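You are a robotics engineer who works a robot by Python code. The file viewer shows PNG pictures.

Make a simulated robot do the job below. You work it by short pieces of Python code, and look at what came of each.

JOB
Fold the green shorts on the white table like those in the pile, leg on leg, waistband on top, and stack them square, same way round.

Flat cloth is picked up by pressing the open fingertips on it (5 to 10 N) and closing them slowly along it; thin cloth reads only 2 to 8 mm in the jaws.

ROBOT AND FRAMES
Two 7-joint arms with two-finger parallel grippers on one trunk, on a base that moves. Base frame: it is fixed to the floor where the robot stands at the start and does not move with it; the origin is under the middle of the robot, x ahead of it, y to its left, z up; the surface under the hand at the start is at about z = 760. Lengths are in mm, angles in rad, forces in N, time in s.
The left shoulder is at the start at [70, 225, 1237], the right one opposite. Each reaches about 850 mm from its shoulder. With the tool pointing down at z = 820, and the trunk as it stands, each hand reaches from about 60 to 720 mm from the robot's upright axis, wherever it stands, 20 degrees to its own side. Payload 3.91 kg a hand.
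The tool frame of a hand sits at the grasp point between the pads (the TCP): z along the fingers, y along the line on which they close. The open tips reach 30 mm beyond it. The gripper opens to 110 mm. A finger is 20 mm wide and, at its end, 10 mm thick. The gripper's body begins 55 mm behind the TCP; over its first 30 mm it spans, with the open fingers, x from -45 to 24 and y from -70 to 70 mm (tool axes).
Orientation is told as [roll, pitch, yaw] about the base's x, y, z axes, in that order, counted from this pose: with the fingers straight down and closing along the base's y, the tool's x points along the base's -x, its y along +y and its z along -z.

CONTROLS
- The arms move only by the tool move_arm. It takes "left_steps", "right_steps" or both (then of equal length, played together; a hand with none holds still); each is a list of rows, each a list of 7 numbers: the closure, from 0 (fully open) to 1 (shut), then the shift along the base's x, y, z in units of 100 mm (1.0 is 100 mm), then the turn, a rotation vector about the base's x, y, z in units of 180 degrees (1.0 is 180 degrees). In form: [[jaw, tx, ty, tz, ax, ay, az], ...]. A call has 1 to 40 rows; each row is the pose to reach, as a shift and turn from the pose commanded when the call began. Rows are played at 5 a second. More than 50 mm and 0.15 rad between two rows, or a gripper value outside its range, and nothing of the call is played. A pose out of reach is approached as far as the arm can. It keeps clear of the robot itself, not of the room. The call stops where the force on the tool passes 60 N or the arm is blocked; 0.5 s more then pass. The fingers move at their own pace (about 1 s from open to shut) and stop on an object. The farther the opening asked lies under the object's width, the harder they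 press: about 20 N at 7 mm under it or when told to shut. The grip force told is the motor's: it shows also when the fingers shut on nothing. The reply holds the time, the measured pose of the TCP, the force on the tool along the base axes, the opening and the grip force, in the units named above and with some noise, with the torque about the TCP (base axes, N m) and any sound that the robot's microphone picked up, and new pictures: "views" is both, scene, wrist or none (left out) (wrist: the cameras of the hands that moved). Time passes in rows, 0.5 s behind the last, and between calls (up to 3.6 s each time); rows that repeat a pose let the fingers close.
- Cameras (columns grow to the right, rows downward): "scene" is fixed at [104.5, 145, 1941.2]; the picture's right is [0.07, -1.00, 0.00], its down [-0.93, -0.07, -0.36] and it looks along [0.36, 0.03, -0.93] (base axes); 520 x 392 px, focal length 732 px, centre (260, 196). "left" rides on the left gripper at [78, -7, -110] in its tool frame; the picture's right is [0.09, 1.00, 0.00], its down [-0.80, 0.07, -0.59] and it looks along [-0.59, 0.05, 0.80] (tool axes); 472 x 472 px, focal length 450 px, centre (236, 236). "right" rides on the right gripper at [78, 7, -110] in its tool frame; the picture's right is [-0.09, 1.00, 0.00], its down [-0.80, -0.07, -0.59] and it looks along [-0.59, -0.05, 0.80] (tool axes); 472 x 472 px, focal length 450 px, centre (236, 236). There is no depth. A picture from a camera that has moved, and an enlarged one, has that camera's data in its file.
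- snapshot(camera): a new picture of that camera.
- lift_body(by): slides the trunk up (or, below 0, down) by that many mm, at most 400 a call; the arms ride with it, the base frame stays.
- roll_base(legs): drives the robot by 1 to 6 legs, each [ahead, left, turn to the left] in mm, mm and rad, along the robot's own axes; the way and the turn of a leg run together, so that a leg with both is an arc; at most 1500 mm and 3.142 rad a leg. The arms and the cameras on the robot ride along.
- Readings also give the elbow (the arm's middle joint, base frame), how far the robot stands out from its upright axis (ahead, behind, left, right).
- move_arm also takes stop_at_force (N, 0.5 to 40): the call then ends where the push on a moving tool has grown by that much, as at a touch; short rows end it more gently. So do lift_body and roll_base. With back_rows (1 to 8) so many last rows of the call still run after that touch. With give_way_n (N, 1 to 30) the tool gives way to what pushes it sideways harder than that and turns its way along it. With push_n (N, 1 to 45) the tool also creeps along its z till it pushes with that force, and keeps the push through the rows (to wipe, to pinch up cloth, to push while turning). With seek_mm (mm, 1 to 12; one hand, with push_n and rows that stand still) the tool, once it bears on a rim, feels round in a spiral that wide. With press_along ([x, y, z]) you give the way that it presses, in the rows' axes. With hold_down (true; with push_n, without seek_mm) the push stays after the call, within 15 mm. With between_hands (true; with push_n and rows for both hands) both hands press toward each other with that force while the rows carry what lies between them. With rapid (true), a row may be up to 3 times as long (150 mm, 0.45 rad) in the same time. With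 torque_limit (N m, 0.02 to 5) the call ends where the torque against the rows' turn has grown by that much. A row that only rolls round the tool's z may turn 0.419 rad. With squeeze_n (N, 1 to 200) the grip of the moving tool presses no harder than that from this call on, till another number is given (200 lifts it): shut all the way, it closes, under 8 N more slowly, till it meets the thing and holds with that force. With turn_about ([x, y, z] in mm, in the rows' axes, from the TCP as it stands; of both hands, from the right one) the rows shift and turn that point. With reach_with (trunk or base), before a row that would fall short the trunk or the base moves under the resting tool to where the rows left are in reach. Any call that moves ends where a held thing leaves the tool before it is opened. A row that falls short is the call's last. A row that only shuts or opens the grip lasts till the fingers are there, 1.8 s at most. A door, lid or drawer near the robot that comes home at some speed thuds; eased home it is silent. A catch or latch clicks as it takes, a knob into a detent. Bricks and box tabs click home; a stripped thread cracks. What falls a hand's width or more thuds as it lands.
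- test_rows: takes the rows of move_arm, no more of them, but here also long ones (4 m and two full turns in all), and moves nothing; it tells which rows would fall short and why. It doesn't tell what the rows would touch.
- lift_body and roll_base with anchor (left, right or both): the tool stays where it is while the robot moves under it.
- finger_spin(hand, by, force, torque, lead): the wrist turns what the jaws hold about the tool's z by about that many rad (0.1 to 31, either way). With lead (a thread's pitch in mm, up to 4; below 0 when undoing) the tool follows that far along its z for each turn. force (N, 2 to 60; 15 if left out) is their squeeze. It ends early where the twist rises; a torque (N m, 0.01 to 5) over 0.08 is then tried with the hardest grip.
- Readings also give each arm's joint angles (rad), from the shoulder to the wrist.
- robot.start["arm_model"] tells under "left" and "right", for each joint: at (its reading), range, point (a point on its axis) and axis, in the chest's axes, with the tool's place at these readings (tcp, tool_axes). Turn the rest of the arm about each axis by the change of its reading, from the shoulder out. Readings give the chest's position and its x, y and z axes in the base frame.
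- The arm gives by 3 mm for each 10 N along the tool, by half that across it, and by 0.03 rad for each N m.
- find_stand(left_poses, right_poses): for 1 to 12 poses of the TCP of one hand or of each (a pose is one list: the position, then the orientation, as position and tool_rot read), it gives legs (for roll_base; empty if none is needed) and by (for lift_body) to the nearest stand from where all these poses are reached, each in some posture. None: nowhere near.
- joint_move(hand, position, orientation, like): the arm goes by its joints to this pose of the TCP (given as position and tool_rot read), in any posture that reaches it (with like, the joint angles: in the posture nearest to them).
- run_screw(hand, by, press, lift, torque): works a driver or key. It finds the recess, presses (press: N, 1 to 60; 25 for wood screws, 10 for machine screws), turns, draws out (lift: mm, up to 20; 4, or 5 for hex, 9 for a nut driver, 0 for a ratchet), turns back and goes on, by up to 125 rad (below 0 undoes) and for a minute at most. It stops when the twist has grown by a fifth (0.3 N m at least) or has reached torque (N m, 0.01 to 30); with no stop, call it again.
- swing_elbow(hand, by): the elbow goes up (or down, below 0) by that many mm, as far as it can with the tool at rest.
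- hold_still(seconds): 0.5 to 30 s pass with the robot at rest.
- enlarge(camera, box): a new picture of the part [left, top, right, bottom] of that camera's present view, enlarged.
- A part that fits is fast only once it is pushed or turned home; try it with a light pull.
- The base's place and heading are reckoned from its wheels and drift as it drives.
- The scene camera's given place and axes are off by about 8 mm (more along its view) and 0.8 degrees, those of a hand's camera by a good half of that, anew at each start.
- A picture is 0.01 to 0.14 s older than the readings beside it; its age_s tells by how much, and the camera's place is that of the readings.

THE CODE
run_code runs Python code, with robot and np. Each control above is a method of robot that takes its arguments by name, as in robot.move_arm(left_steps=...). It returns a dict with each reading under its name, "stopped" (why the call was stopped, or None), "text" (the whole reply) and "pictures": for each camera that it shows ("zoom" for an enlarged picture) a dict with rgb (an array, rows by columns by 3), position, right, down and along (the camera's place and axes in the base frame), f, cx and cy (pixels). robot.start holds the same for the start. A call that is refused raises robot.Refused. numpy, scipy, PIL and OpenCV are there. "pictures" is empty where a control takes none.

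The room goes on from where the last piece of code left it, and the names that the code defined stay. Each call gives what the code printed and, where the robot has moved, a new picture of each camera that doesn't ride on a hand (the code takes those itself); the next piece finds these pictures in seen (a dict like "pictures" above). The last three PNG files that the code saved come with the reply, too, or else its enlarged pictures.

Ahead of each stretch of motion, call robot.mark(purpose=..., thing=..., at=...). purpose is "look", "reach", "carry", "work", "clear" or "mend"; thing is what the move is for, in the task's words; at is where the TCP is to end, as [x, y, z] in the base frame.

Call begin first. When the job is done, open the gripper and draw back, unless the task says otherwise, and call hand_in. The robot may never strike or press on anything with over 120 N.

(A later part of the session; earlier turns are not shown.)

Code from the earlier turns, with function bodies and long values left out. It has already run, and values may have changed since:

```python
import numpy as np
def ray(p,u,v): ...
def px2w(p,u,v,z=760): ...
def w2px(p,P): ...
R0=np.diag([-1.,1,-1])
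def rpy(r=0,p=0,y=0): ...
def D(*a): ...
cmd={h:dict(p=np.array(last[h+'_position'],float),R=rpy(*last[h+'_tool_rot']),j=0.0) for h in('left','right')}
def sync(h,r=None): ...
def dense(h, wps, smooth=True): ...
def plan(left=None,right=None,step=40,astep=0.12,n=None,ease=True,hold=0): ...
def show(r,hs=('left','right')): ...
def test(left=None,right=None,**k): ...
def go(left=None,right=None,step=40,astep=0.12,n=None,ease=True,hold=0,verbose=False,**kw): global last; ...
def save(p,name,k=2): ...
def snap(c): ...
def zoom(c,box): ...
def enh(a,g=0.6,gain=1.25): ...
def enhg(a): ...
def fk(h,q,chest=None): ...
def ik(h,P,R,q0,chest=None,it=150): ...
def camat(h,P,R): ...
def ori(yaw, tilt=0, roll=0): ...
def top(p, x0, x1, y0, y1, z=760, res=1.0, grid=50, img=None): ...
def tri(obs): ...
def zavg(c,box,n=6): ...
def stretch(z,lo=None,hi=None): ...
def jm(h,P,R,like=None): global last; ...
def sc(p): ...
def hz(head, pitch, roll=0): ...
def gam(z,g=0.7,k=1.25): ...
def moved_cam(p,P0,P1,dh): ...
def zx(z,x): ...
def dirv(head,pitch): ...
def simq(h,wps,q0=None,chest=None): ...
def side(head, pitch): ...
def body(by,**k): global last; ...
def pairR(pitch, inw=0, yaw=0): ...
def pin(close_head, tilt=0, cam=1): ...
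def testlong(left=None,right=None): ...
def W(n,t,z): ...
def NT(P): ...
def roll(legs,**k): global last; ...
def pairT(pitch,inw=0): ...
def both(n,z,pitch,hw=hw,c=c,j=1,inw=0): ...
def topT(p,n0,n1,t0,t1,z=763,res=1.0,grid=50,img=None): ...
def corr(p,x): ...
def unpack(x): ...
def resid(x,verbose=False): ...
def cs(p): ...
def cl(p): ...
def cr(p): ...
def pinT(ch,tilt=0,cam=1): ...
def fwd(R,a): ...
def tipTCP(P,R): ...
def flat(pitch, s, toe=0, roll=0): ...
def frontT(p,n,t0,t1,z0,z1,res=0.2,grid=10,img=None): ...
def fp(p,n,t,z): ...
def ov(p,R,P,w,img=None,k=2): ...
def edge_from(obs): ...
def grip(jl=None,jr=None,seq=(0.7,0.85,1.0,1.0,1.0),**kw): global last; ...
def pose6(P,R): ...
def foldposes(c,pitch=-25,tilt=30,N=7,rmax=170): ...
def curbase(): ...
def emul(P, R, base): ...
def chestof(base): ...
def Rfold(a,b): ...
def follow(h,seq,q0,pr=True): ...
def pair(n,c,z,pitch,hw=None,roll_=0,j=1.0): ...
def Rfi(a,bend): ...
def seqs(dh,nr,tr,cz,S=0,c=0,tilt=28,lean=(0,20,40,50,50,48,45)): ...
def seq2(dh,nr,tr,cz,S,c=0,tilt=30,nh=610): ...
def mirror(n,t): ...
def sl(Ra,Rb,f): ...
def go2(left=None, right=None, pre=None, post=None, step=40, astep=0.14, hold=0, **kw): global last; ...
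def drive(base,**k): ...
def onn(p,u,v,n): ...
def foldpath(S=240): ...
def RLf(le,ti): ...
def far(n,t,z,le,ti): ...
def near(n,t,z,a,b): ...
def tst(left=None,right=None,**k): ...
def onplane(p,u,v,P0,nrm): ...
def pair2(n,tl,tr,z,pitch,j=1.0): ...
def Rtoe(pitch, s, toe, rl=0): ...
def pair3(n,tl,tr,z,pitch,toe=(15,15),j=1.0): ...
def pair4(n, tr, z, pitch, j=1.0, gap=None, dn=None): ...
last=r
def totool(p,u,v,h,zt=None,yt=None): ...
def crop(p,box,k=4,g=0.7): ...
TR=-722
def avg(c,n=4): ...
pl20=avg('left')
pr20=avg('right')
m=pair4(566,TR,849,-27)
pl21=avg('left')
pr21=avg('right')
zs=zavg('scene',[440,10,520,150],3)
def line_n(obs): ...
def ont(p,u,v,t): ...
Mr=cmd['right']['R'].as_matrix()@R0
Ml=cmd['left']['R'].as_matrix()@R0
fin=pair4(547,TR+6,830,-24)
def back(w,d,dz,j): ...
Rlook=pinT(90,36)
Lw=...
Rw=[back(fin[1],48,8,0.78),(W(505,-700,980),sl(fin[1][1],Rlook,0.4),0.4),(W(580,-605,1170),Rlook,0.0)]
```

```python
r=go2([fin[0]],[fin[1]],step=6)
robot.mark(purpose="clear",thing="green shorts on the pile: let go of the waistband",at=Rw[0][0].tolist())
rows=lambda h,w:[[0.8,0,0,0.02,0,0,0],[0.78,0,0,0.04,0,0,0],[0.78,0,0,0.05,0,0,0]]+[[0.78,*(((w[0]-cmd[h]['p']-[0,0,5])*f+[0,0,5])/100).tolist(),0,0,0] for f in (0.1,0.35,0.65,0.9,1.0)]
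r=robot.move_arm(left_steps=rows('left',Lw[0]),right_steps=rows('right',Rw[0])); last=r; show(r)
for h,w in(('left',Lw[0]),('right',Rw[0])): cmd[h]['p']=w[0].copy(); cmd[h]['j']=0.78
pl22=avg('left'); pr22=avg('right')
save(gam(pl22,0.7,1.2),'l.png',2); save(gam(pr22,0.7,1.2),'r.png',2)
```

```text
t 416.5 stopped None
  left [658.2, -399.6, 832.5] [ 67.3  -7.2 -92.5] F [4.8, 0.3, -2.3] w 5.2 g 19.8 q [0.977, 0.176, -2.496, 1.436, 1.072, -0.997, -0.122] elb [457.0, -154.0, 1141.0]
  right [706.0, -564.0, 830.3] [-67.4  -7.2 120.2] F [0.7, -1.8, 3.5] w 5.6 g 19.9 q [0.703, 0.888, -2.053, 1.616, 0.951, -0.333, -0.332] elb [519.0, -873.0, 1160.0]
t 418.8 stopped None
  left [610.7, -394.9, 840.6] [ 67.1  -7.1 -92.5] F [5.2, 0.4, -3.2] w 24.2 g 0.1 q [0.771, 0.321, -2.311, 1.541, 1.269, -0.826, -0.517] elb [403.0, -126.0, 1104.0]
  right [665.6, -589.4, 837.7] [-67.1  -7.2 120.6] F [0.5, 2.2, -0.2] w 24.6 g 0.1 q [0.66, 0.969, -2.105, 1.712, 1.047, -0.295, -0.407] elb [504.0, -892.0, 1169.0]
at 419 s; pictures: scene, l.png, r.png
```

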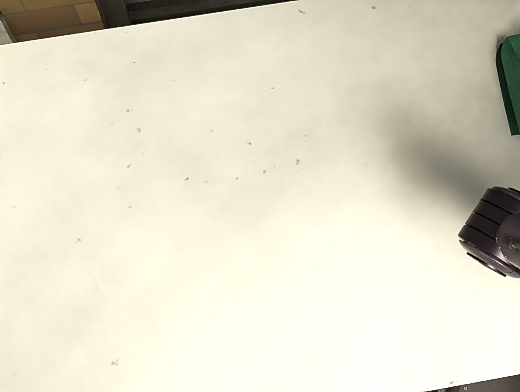

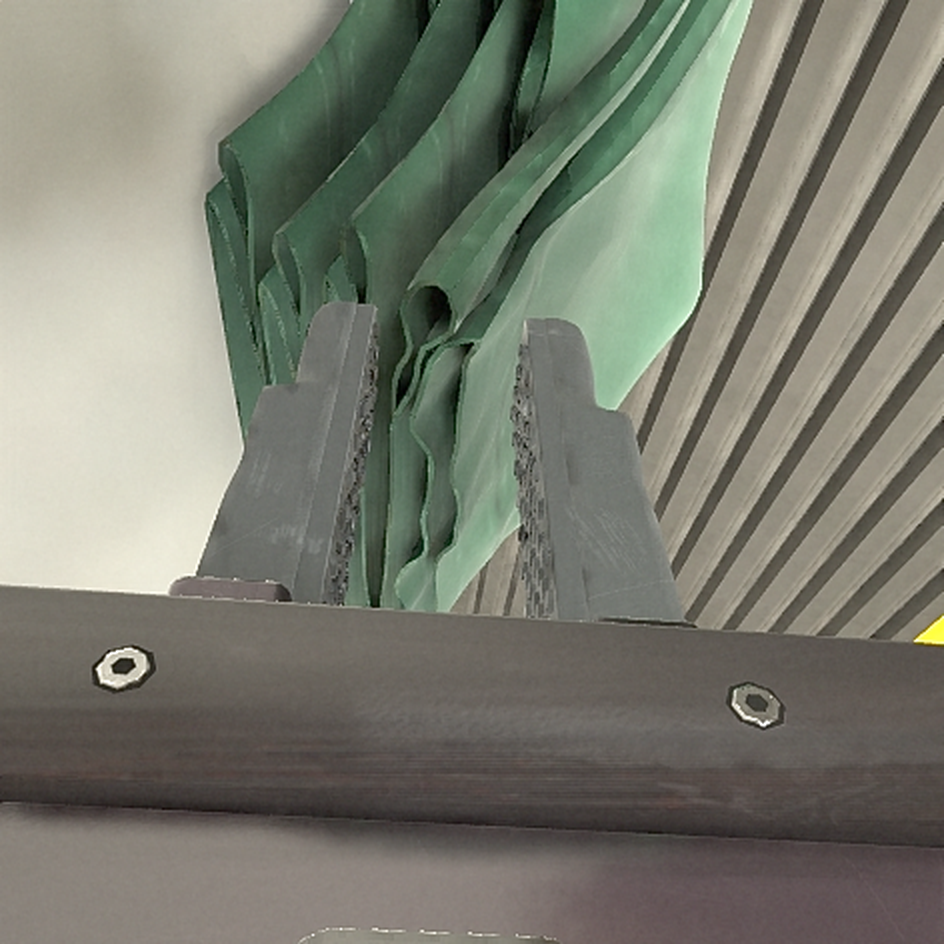

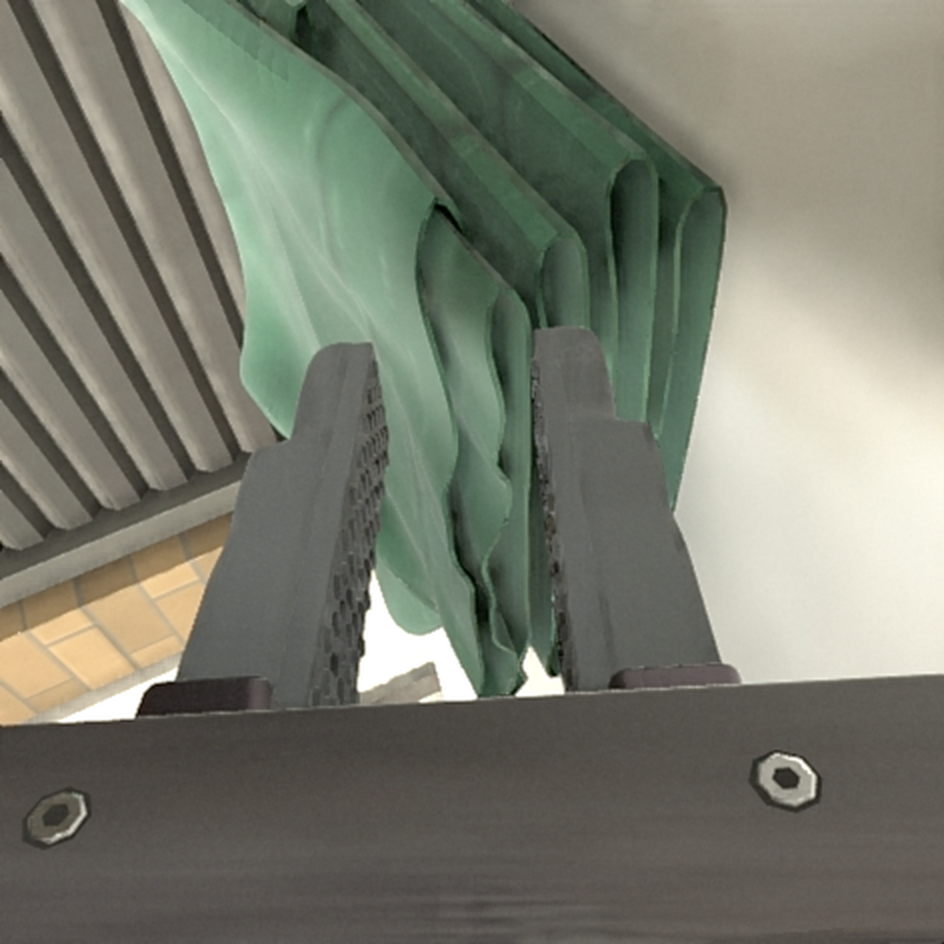

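```python
robot.mark(purpose="look",thing="the folded green shorts on the pile, from above",at=Rw[-1][0].tolist())
t=tst(Lw[1:],Rw[1:],astep=0.14); print(t)
if t.startswith('every'):
    r=go2(Lw[1:],Rw[1:],step=40)
    pr23=avg('right'); pl23=avg('left')
    save(gam(pr23,0.8,1.1),'r.png',2); save(gam(pl23,0.8,1.1),'l.png',2)
    save(topT(cr(pr23),500,880,-800,-380,z=812,res=0.45,grid=20,img=gam(pr23,0.8,1.1)),'t.png',1)
```

```text
every row is in reach
t 422.8 stopped None
  left [511.0, -265.5, 978.9] [  38.    31.  -125.8] F [3.2, -0.4, -0.7] w 65.3 g 0.1 q [0.871, 1.178, -2.157, 2.484, 0.918, -0.901, -1.641] elb [260.0, 34.0, 1228.0]
  right [710.9, -447.5, 1168.9] [  -0.3   35.8 -166.1] F [-0.1, 1.1, 0.9] w 107.5 g 0.0 q [2.065, 0.536, -1.81, 2.145, -1.368, -0.264, 0.026] elb [609.0, -762.0, 1444.0]
at 423 s; pictures: scene, r.png, l.png, t.png
```

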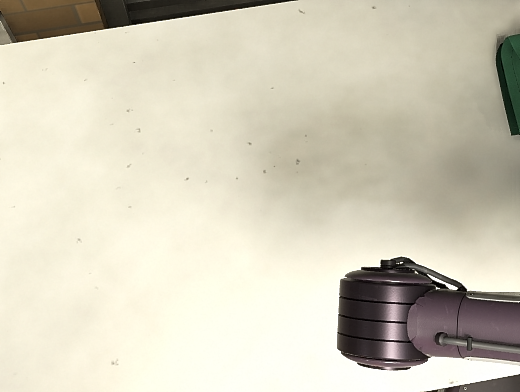

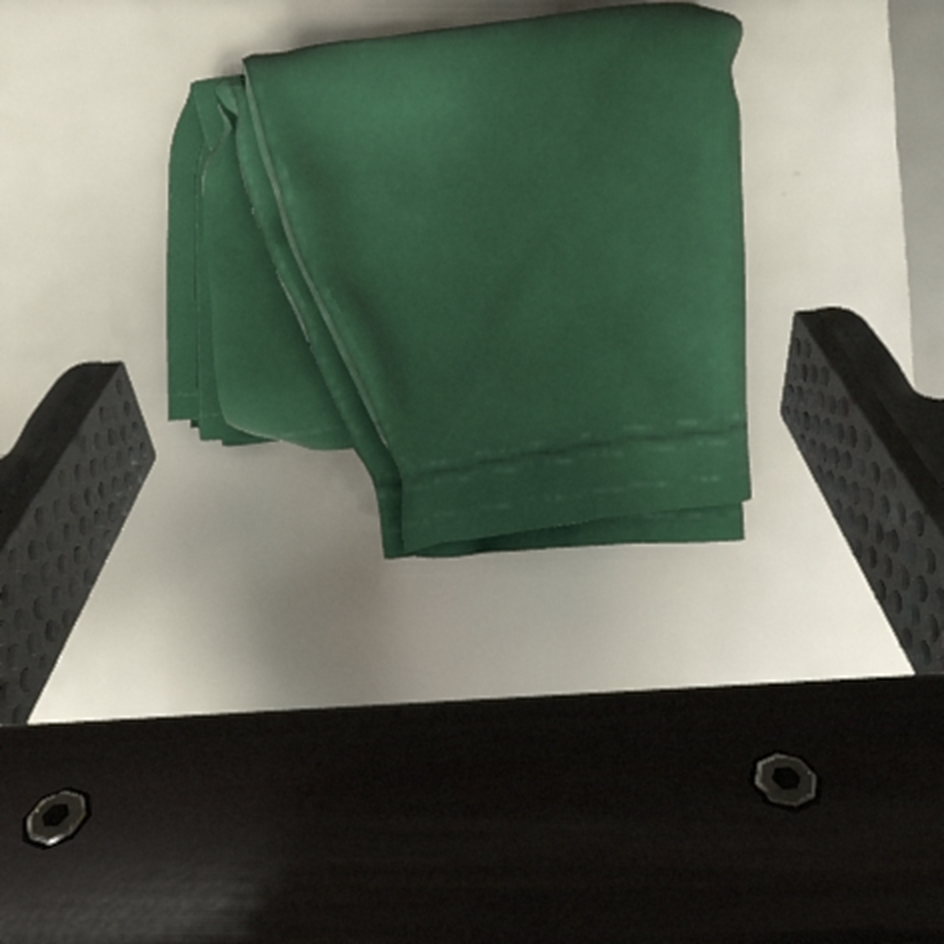

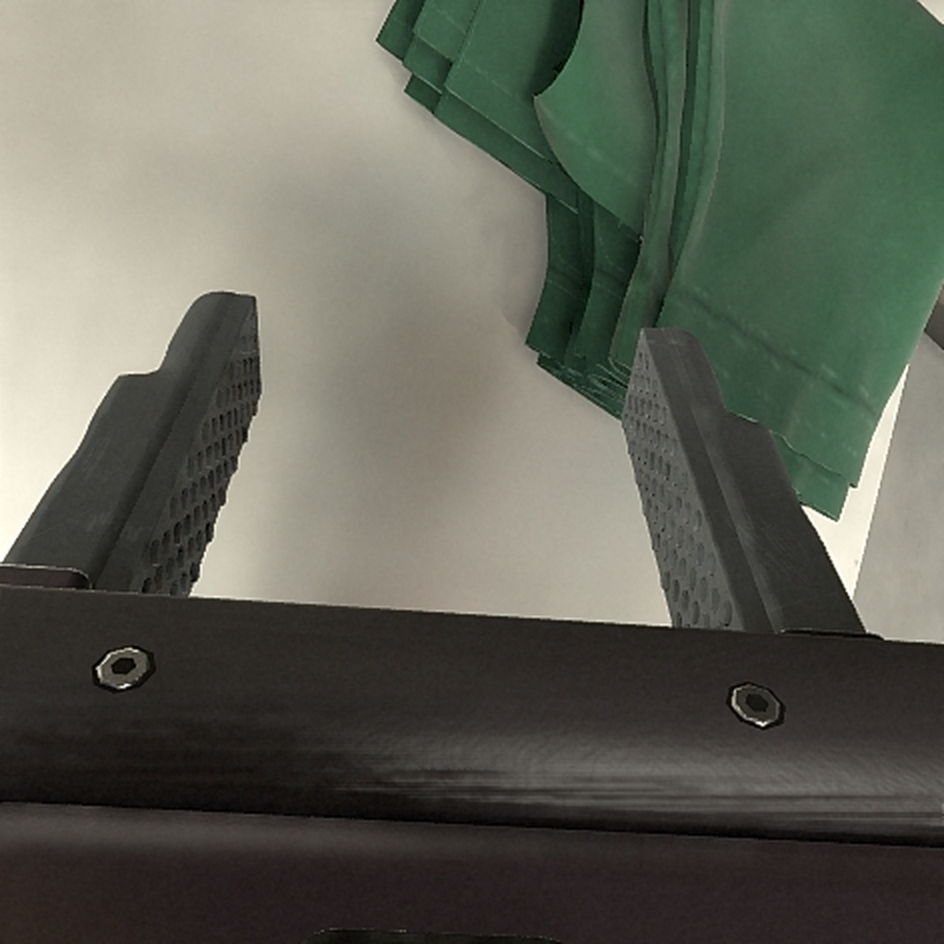

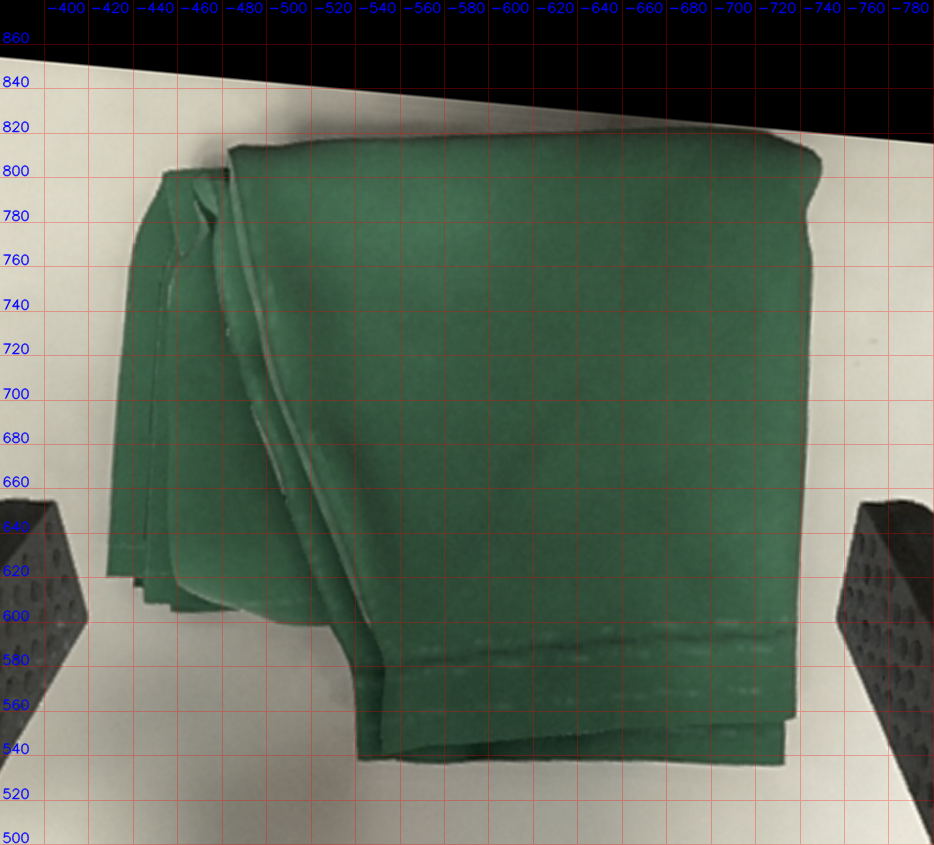

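```python
for t in (-725,-735): print('fold right top',ont(cl(pl22),700/2,295/2,t))
for t in (-480,-490): print('fold left top',ont(cr(pr22),241/2,375/2,t))
X,res=tri([(cl(pl23),536/2,96/2),(cr(pr23),228/2,420/2)]); print('hem corner',NT(X).round(1),res)
X,res=tri([(cl(pl23),838/2,520/2),(cr(pr23),744/2,540/2)]); print('waist R inner',NT(X).round(1),res)
X,res=tri([(cl(pl23),857/2,486/2),(cr(pr23),750/2,498/2)]); print('waist R outer',NT(X).round(1),res)
z1=zavg('left',[180,0,380,200],4); z2=zavg('right',[70,15,230,290],4); z3=zavg('right',[70,0,390,290],4)
save(gam(z1,0.6,1.3),'a.png',2); save(gam(z2,0.6,1.3),'b.png',2); save(stretch(z3),'c.png',2)
```

```text
fold right top [ 786.7 -725.   854.7]
fold right top [ 798.7 -735.   854.2]
fold left top [ 795.1 -480.   855.1]
fold left top [ 784.9 -490.   855.3]
hem corner [ 617.9 -463.1  818.7] [0.6 0.6]
waist R inner [ 537.7 -731.4  812.5] [2.2 2.2]
waist R outer [ 559.5 -735.5  815.8] [1.8 1.8]
at 423 s; pictures: a.png, b.png, c.png
```

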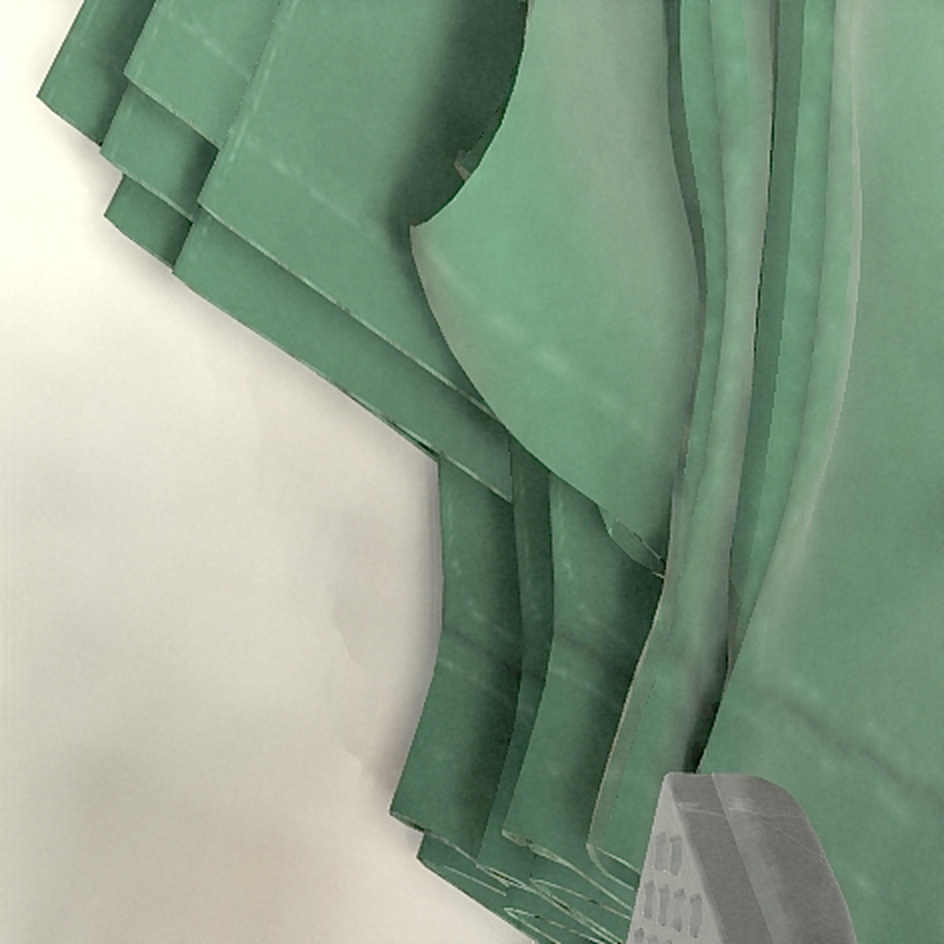

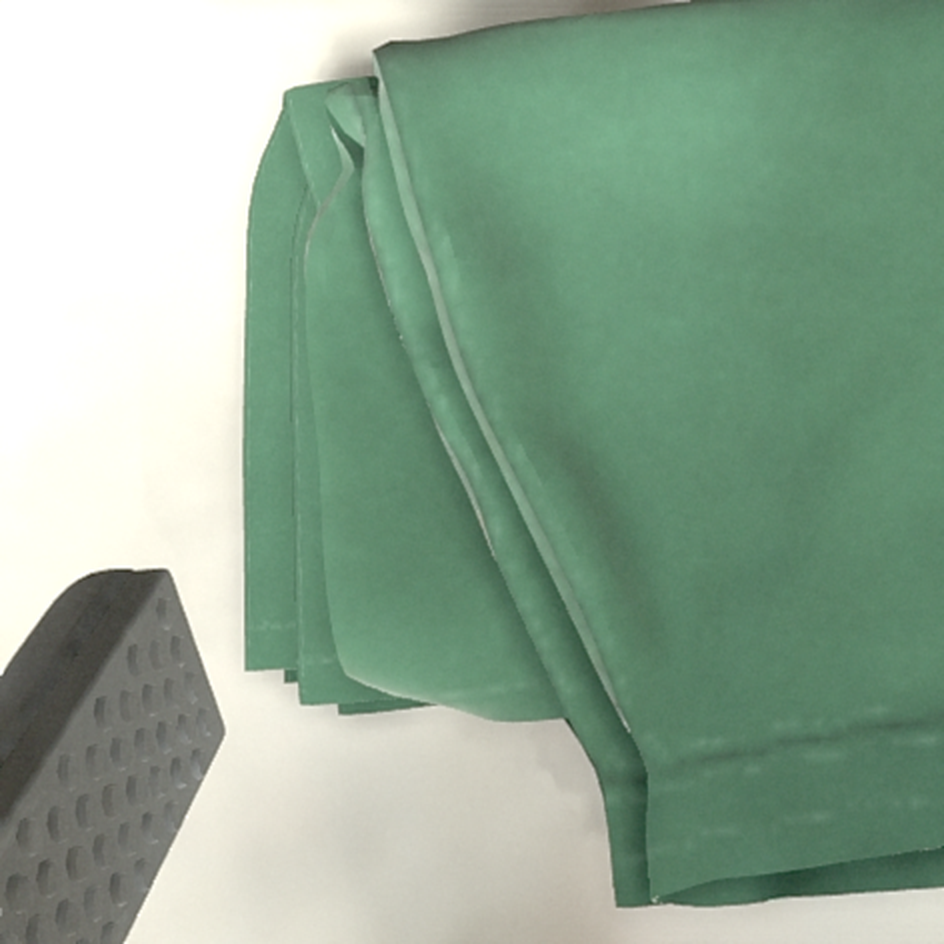

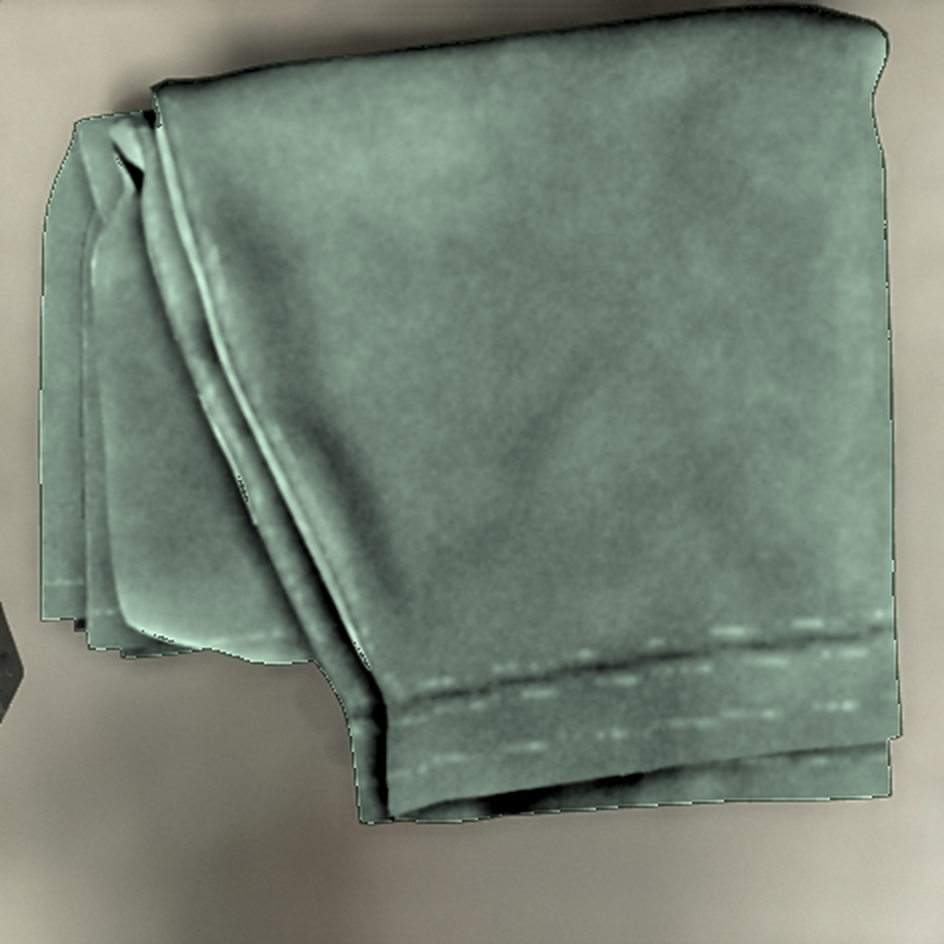

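```python
Rp=pinT(90,35); Rh=pinT(90,22)
def low(n,t,z,ti): return W(n-30*np.sin(D(ti))+10*np.cos(D(ti)),t,z+30*np.cos(D(ti))+10*np.sin(D(ti)))
Rw=[(low(790,-662,872,35),Rp,0.05)]; Lw=[(low(628,-470,850,22),Rh,0.88)]
Rd=[(low(790,-662,814,35),Rp,0.05)]; Ld=[(low(626,-464,800,22),Rh,0.88)]
print(tst(Lw+Ld,Rw+Rd))
R2=[(low(790,-662,868,35),Rp,0.05),(low(790,-552,868,35),Rp,0.05),(low(790,-552,814,35),Rp,0.05)]
L2=[(low(620,-455,870,22),Rh,0.88),(W(480,-330,950),pinT(90,35),0.4),(W(480,-330,950),pinT(90,35),0.4)]
print(tst(Lw+Ld+L2,Rw+Rd+R2))
```

```text
every row is in reach
every row is in reach
at 423 s; pictures: scene
```

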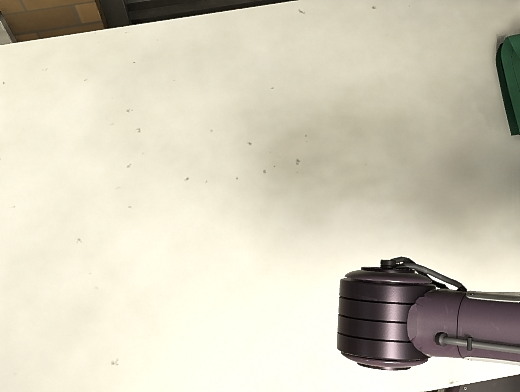

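```python
robot.mark(purpose="work",thing="folded green shorts: pat the cross fold and the hem corner flat",at=Rd[0][0].tolist())
r=go2(Lw,Rw,step=40)
pl24=avg('left',3); pr24=avg('right',3)
save(gam(pl24,0.7,1.2),'l.png',2); save(gam(pr24,0.7,1.2),'r.png',2)
for nm,P in [('pat',W(790,-605,855)),('pat',W(790,-719,855))]: print(nm,w2px(cr(pr24),P)*2)
print('hem',w2px(cl(pl24),W(618,-463,819))*2,w2px(cl(pl24),W(628,-470,815))*2)
```

```text
t 426.2 stopped None
  left [722.5, -305.2, 880.9] [   0.    22.  -165.8] F [2.0, -1.0, 0.4] w 12.6 g 0.0 q [1.08, 0.408, -1.522, 1.463, -1.079, -0.738, -0.728] elb [454.0, -92.0, 1187.0]
  right [919.7, -454.0, 901.9] [   0.2   35.2 -165.5] F [0.2, 1.4, 0.4] w 104.5 g 0.0 q [1.484, 0.326, -2.159, 1.136, -0.572, -0.311, -0.721] elb [643.0, -696.0, 1284.0]
pat [172.73 457.34]
pat [763.22 419.33]
hem [403.43 435.48] [438.39 390.1 ]
at 426 s; pictures: scene, l.png, r.png
```

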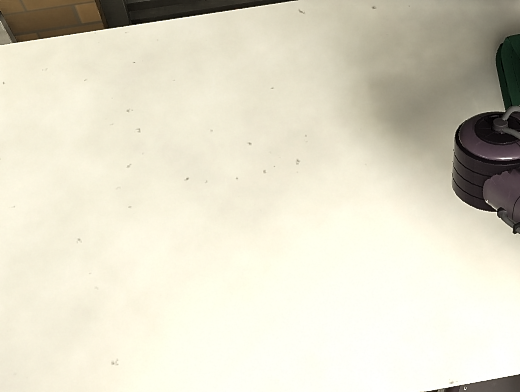

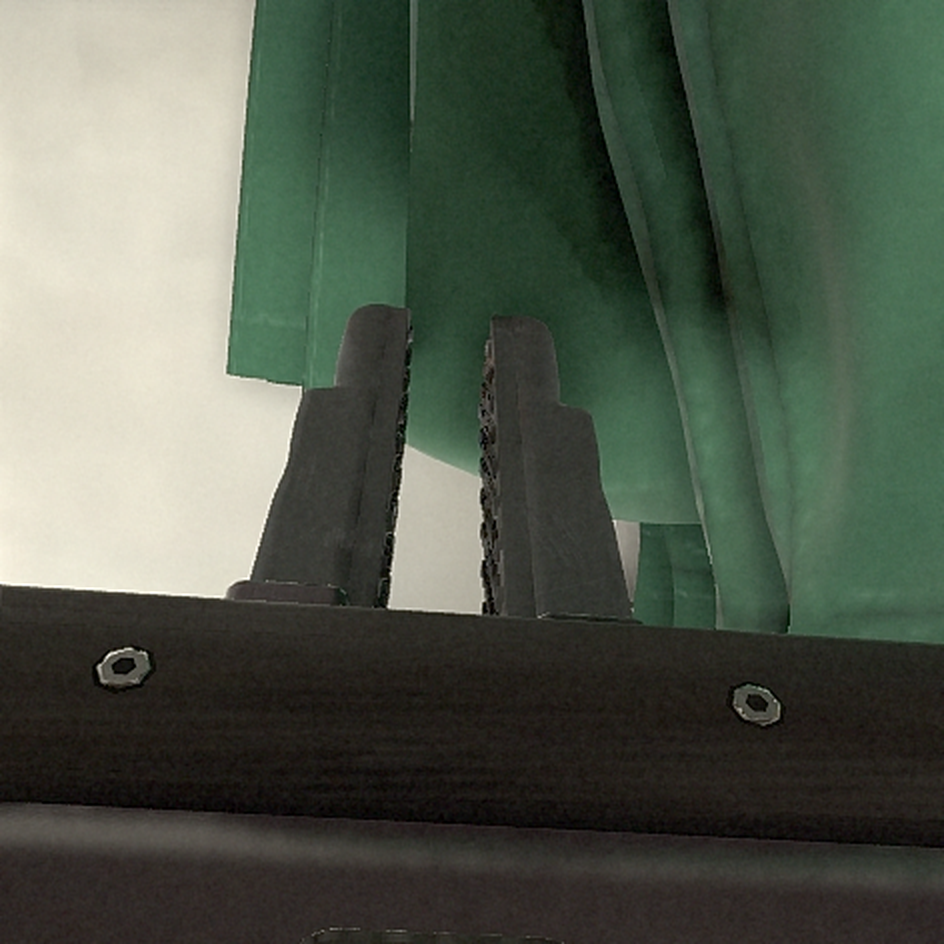

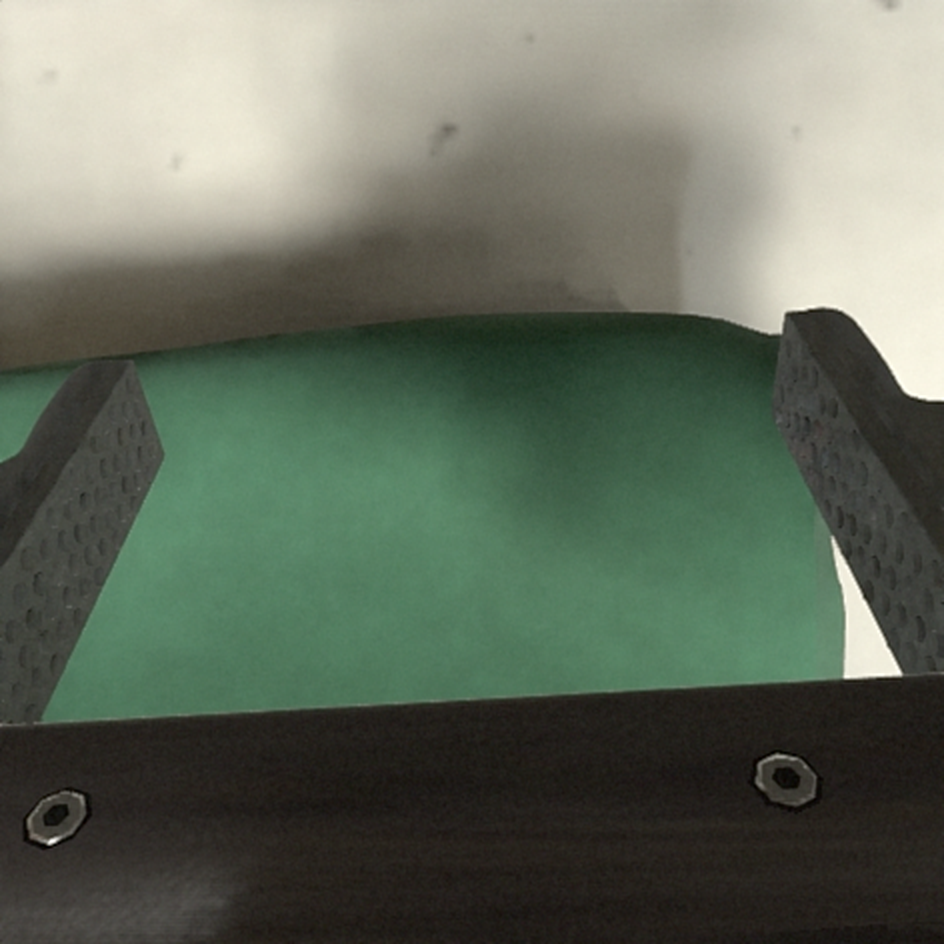

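```python
Rd=[(low(790,-659,845,35),Rp,0.05),(low(790,-659,815,35),Rp,0.05)]
Ld=[(low(630,-475,818,22),Rh,0.96),(low(624,-467,800,22),Rh,0.96)]
r=go2(Ld,Rd,step=8,stop_at_force=8)
print(NT(last['left_position']),NT(last['right_position']))
pl25=avg('left',2); pr25=avg('right',2)
save(gam(pl25,0.7,1.2),'l.png',1.5); save(gam(pr25,0.7,1.2),'r.png',1.5)
```

```text
resync left err 16.1
resync right err 14.4
t 429.1 stopped stopped in row 9 (left hand): the force on the tool changed by as much as was asked; the commanded pose now lies on the row's line, as far along as the tool got
  left [725.6, -308.7, 843.1] [   0.4   22.1 -165.7] F [1.7, -1.8, 3.3] w 4.2 g 0.0 q [1.04, 0.372, -1.576, 1.365, -0.939, -0.724, -0.819] elb [454.0, -103.0, 1175.0]
  right [918.5, -450.0, 859.7] [   0.2   35.2 -165.4] F [-0.7, 1.0, 0.7] w 104.5 g 0.0 q [1.381, 0.264, -2.173, 1.004, -0.504, -0.298, -0.752] elb [638.0, -678.0, 1253.0]
time: 429.1
left_position: [725.6, -308.7, 843.1]
left_tool_rot: [0.007, 0.386, -2.892]
left_contact_force: [1.7, -1.8, 3.3]
left_moment: [0.21, -0.01, 0.19]
left_width: 4.2
left_gripper_force: 0.0
left_joint angles: [1.04, 0.372, -1.576, 1.365, -0.939, -0.724, -0.819]
left_elbow: [454.0, -103.0, 1175.0]
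right_position: [918.5, -450.0, 859.7]
right_tool_rot: [0.003, 0.614, -2.887]
right_contact_force: [-0.7, 1.0, 0.7]
right_moment: [-0.08, 0.12, -0.33]
right_width: 104.5
right_gripper_force: 0.0
right_joint angles: [1.381, 0.264, -2.173, 1.004, -0.504, -0.298, -0.752]
right_elbow: [638.0, -678.0, 1253.0]
left joints allow a turn about the tool's z of: [2.793, -5.411]
right joints allow a turn about the tool's z of: [5.76, -2.618]
trunk travel left (down, up): [-815.0, 125.0]
robot x, y, heading: [220.5, -488.0, 0.245]
stands out: [710.0, 260.0, 380.0, 370.0]
chest position: [228.1, -484.6, 1319.7]
chest axes: [[0.9702, 0.2423, -0.0044], [-0.2423, 0.9702, 0.0], [0.0043, 0.0011, 1.0]]
stopped in row 9 (left hand): the force on the tool changed by as much as was asked; the commanded pose now lies on the row's line, as far along as the tool got
[ 628.54 -476.17  843.1 ] [ 781.2 -660.2  859.7]
at 429 s; pictures: scene, l.png, r.png
```

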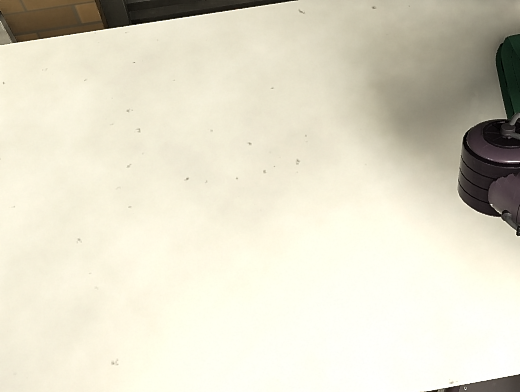

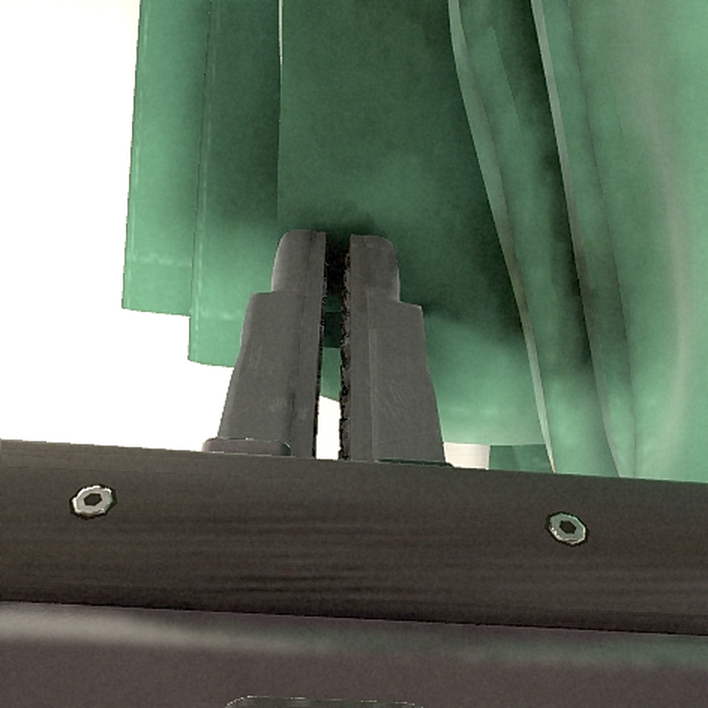

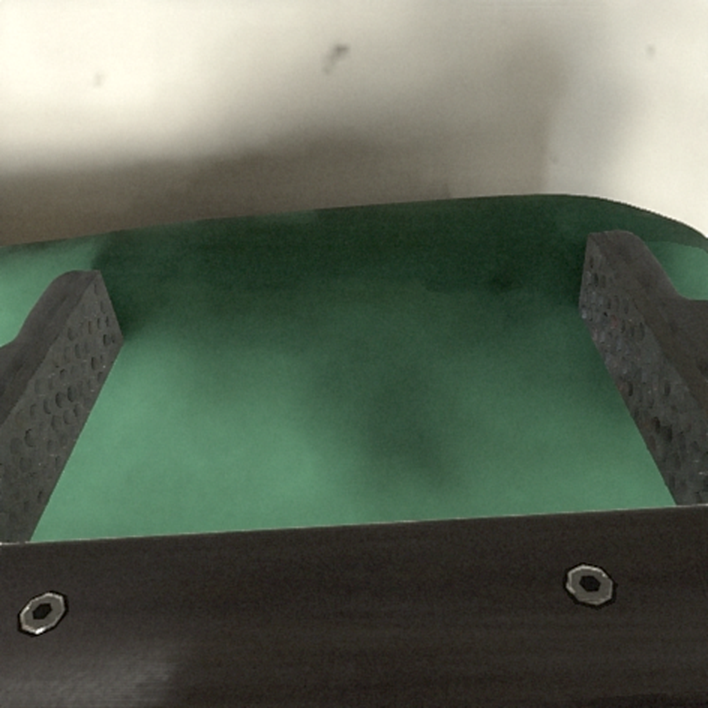

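```python
r=go2(None,[(low(790,-660,818,35),Rp,0.05)],step=4,stop_at_force=7)
print(NT(last['right_position'])[2]-30.3)
pr26=avg('right',2)
L2=[(low(626,-468,860,22),Rh,0.85),(W(545,-400,930),pinT(90,28),0.6),(W(450,-330,960),pinT(90,35),0.4)]
R2=[(low(790,-660,862,35),Rp,0.05),(low(788,-610,878,35),Rp,0.05),(low(786,-553,868,35),Rp,0.05)]
t=tst(L2,R2,step=28); print(t)
if t.startswith('every'):
    robot.mark(purpose="work",thing="folded green shorts: pat the left half of the cross fold flat",at=low(786,-553,818,35).tolist())
    r=go2(L2,R2,step=28)
    pl27=avg('left',2); pr27=avg('right',2)
    save(gam(pr26,0.7,1.2),'p.png',1.5); save(gam(pl27,0.7,1.2),'l.png',1.5); save(gam(pr27,0.7,1.2),'r.png',1.5)
```

```text
t 430.5 stopped None
  right [918.3, -450.3, 849.7] [  -0.1   35.  -166. ] F [0.7, 1.0, 3.6] w 104.5 g 0.1 q [1.354, 0.25, -2.173, 0.963, -0.49, -0.288, -0.757] elb [636.0, -674.0, 1246.0]
819.4000000000001
every row is in reach
t 435.1 stopped None
  left [517.4, -211.7, 957.9] [  -0.3   34.6 -166.1] F [2.5, -0.4, -1.1] w 64.4 g 0.0 q [1.007, 1.253, -1.726, 2.438, -0.585, -1.105, -0.991] elb [259.0, 42.0, 1257.0]
  right [888.6, -348.2, 898.6] [  -0.2   34.8 -166.1] F [-0.2, 1.0, -0.5] w 104.5 g 0.1 q [1.396, 0.059, -2.051, 0.922, -0.702, -0.349, -0.668] elb [630.0, -616.0, 1259.0]
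at 435 s; pictures: scene, p.png, l.png, r.png
```

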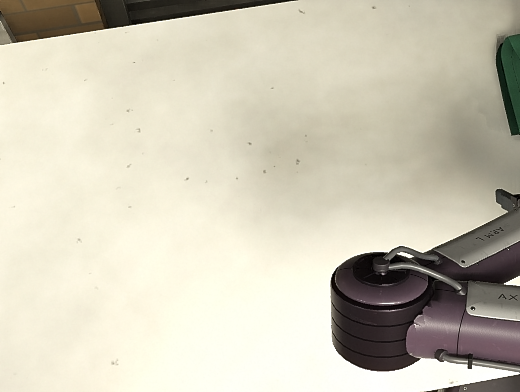

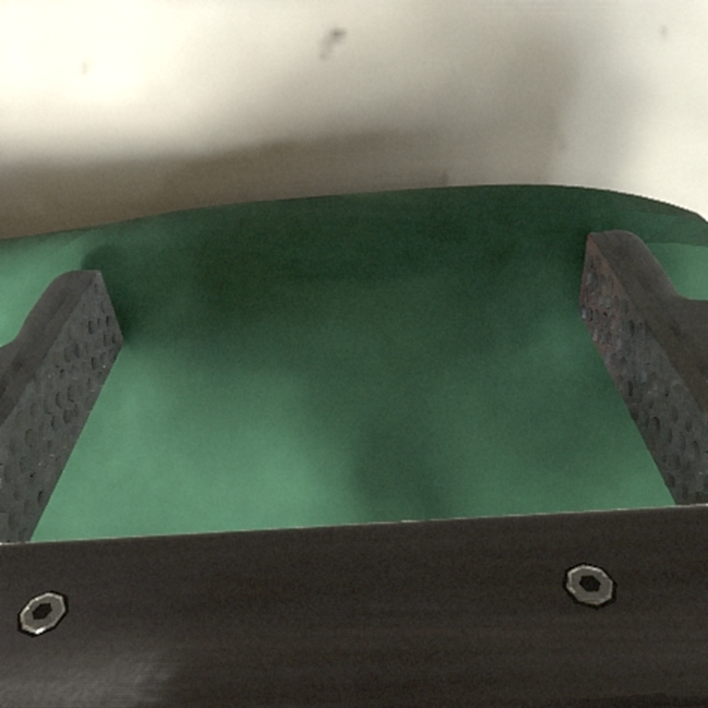

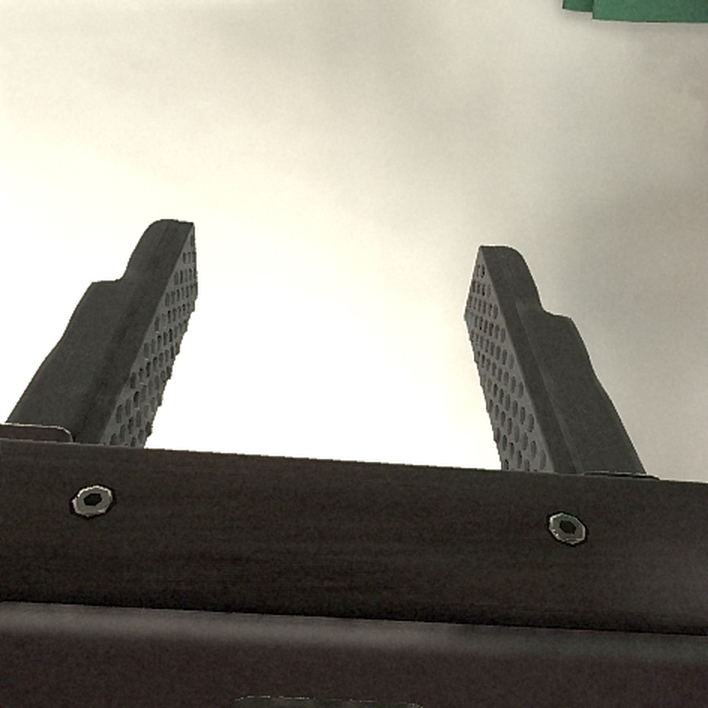

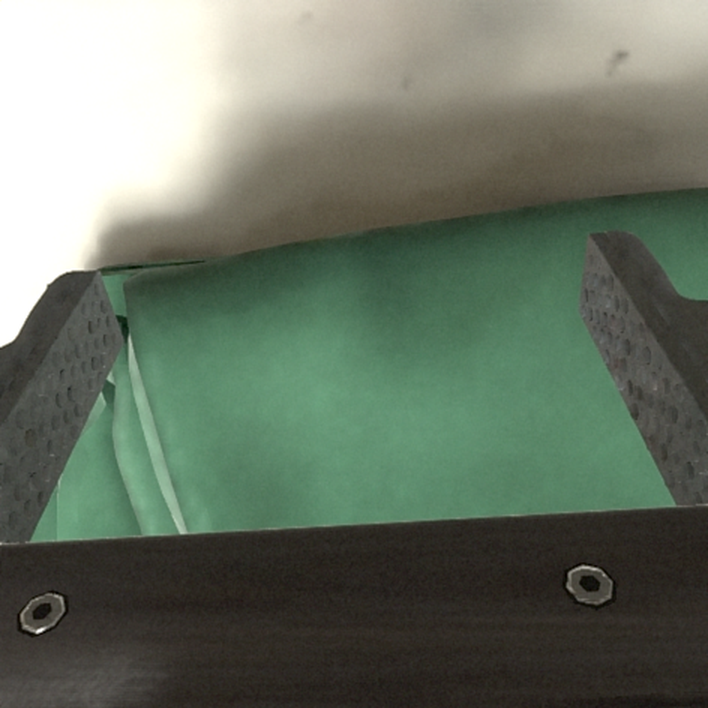

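```python
r=go2(None,[(low(785,-560,850,35),Rp,0.05),(low(785,-561,819,35),Rp,0.05)],step=8,stop_at_force=7)
print(NT(last['right_position'])[2]-30.3)
robot.mark(purpose="clear",thing="folded green shorts on the pile: draw the hand back and check",at=W(595,-605,1170).tolist())
Rw=[(low(783,-561,875,35),Rp,0.03),(W(700,-580,1030),Rlook,0.0),(W(595,-605,1170),Rlook,0.0)]
t=tst(None,Rw); print(t)
if t.startswith('every'):
    r=go2(None,Rw,step=40)
    pr28=avg('right')
    save(gam(pr28,0.7,1.15),'r.png',2)
    save(topT(cr(pr28),500,880,-800,-380,z=812,res=0.45,grid=20,img=gam(pr28,0.7,1.15)),'t.png',1)
```

```text
t 437.7 stopped None
  right [889.9, -356.2, 850.5] [  -0.3   34.9 -166.1] F [-0.3, 0.3, 2.6] w 104.4 g 0.1 q [1.288, 0.014, -2.091, 0.778, -0.599, -0.325, -0.723] elb [619.0, -606.0, 1227.0]
820.2
every row is in reach
t 441.2 stopped None
  right [725.6, -442.7, 1170.2] [  -0.3   35.7 -166.4] F [-0.9, 1.4, 0.5] w 107.5 g 0.0 q [2.189, 0.492, -1.951, 2.101, -1.237, -0.197, 0.012] elb [595.0, -754.0, 1471.0]
at 441 s; pictures: scene, r.png, t.png
```

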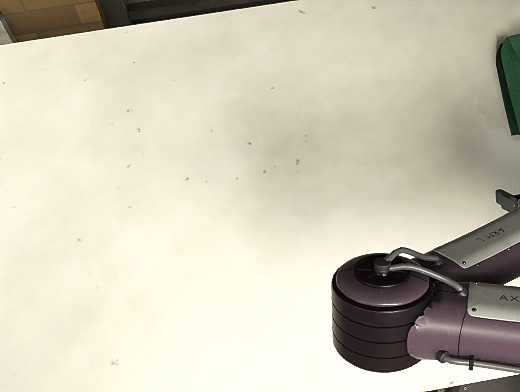

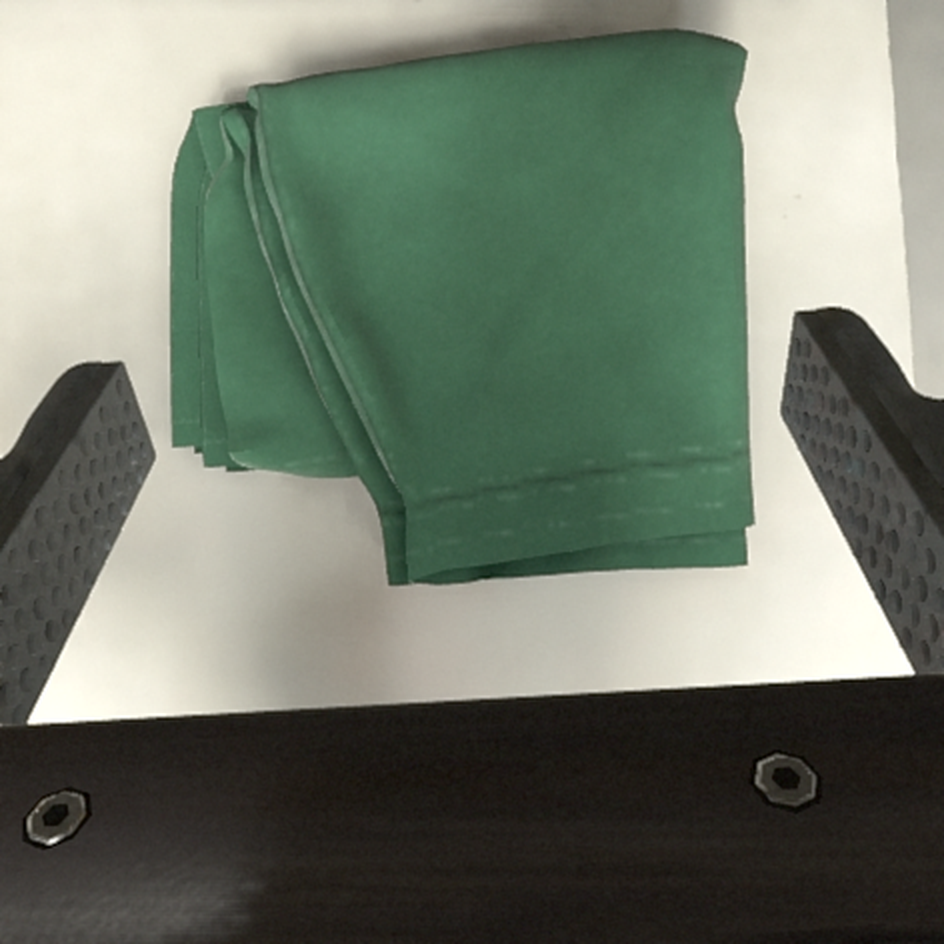

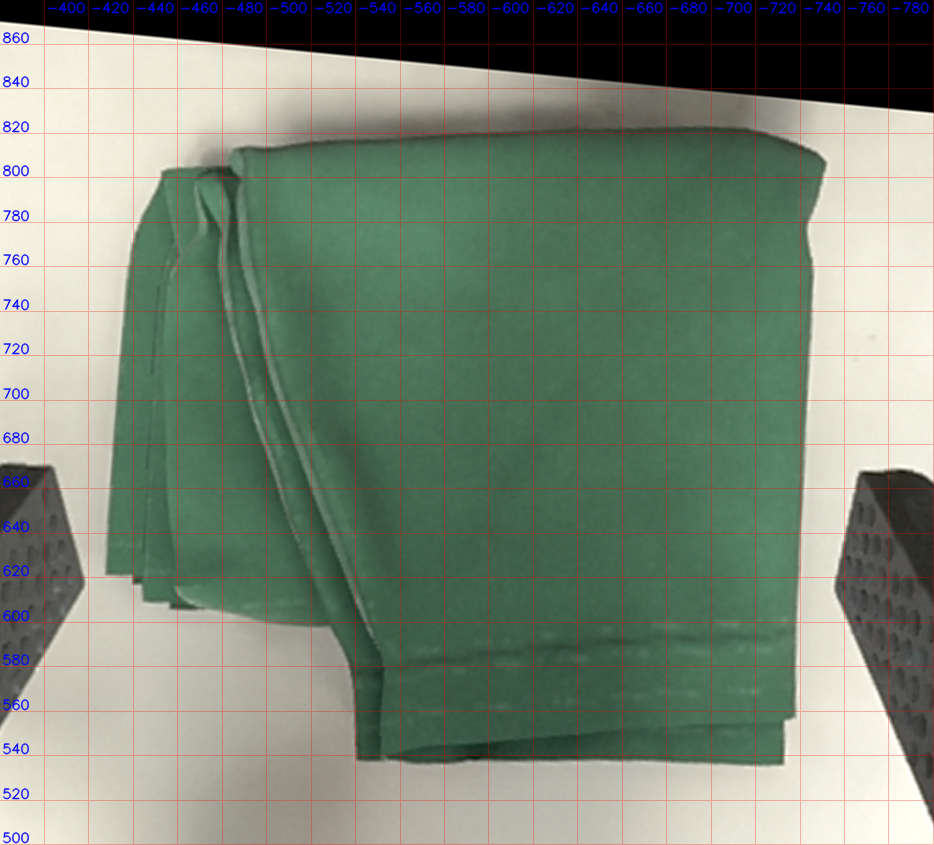

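```python
Rb=pinT(90,78)
Rw=[(W(400,-720,960),Rb,0.0)]; Lw=[(W(400,-320,960),pinT(90,40),0.0)]
t=tst(Lw,Rw,astep=0.14); print(t)
if t.startswith('every'):
    robot.mark(purpose="clear",thing="hands clear of the pile",at=Rw[0][0].tolist())
    r=go2(Lw,Rw,step=36)
    pr29=avg('right'); save(gam(pr29,0.7,1.15),'r.png',2)
    zs=zavg('scene',[440,10,520,150],3); save(gam(zs,0.65,1.2),'a.png',1.4)
```

```text
right hand would fall short: row 6, 7, 8, 9, 10 (row 6: the arm would meet the robot's body; short by 32.0 mm and 0.07 rad; another posture of the arm reaches the last pose; with reach_with the robot looks for a place from which the rows are in reach)
at 441 s; pictures: scene
```

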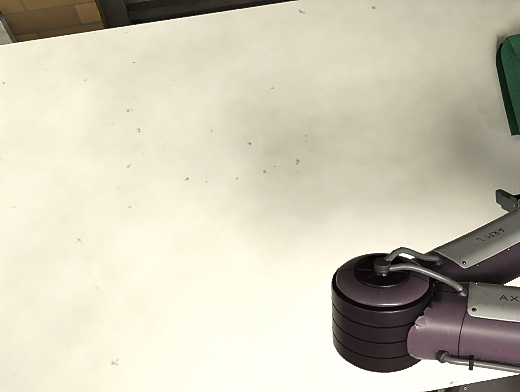

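```python
cands={'a':(W(450,-720,960),pinT(90,70)),'b':(W(430,-760,930),flat(-30,-1,10,60)),'c':(W(420,-760,900),flat(-28,-1,0,45)),'d':(W(440,-700,930),pinT(90,65))}
for k,(P,R) in cands.items():
    M=R.as_matrix()@R0; c=dict(position=P+M@np.array([78,7,-110]),right=M@np.array([-0.09,1,0]),down=M@np.array([-0.8,-0.07,-0.59]),along=M@np.array([-0.59,-0.05,0.8]),f=450,cx=236,cy=236)
    print(k,tst(Lw,[(P,R,0.0)],astep=0.14)[:90],[w2px(c,W(*x)).round() for x in [(800,-485,850),(800,-735,850),(540,-540,810),(540,-735,810)]])
```

```text
a right hand would fall short: row 6, 7, 8, 9 (row 6: joint 3, 5 at its end (1 is at the sho [array([-12.,  11.]), array([251., -15.]), array([ -5., 262.]), array([273., 243.])]
b every row is in reach [array([-10.,   8.]), array([ 193., -157.]), array([ 58., 235.]), array([272., 140.])]
c every row is in reach [array([-19., 132.]), array([ 95., -80.]), array([ 82., 308.]), array([239., 134.])]
d right hand would fall short: row 7, 8, 9, 10 (row 7: joint 3, 5 at its end (1 is at the sh [array([-23., -71.]), array([ 270., -102.]), array([  1., 204.]), array([301., 181.])]
at 441 s; pictures: scene
```

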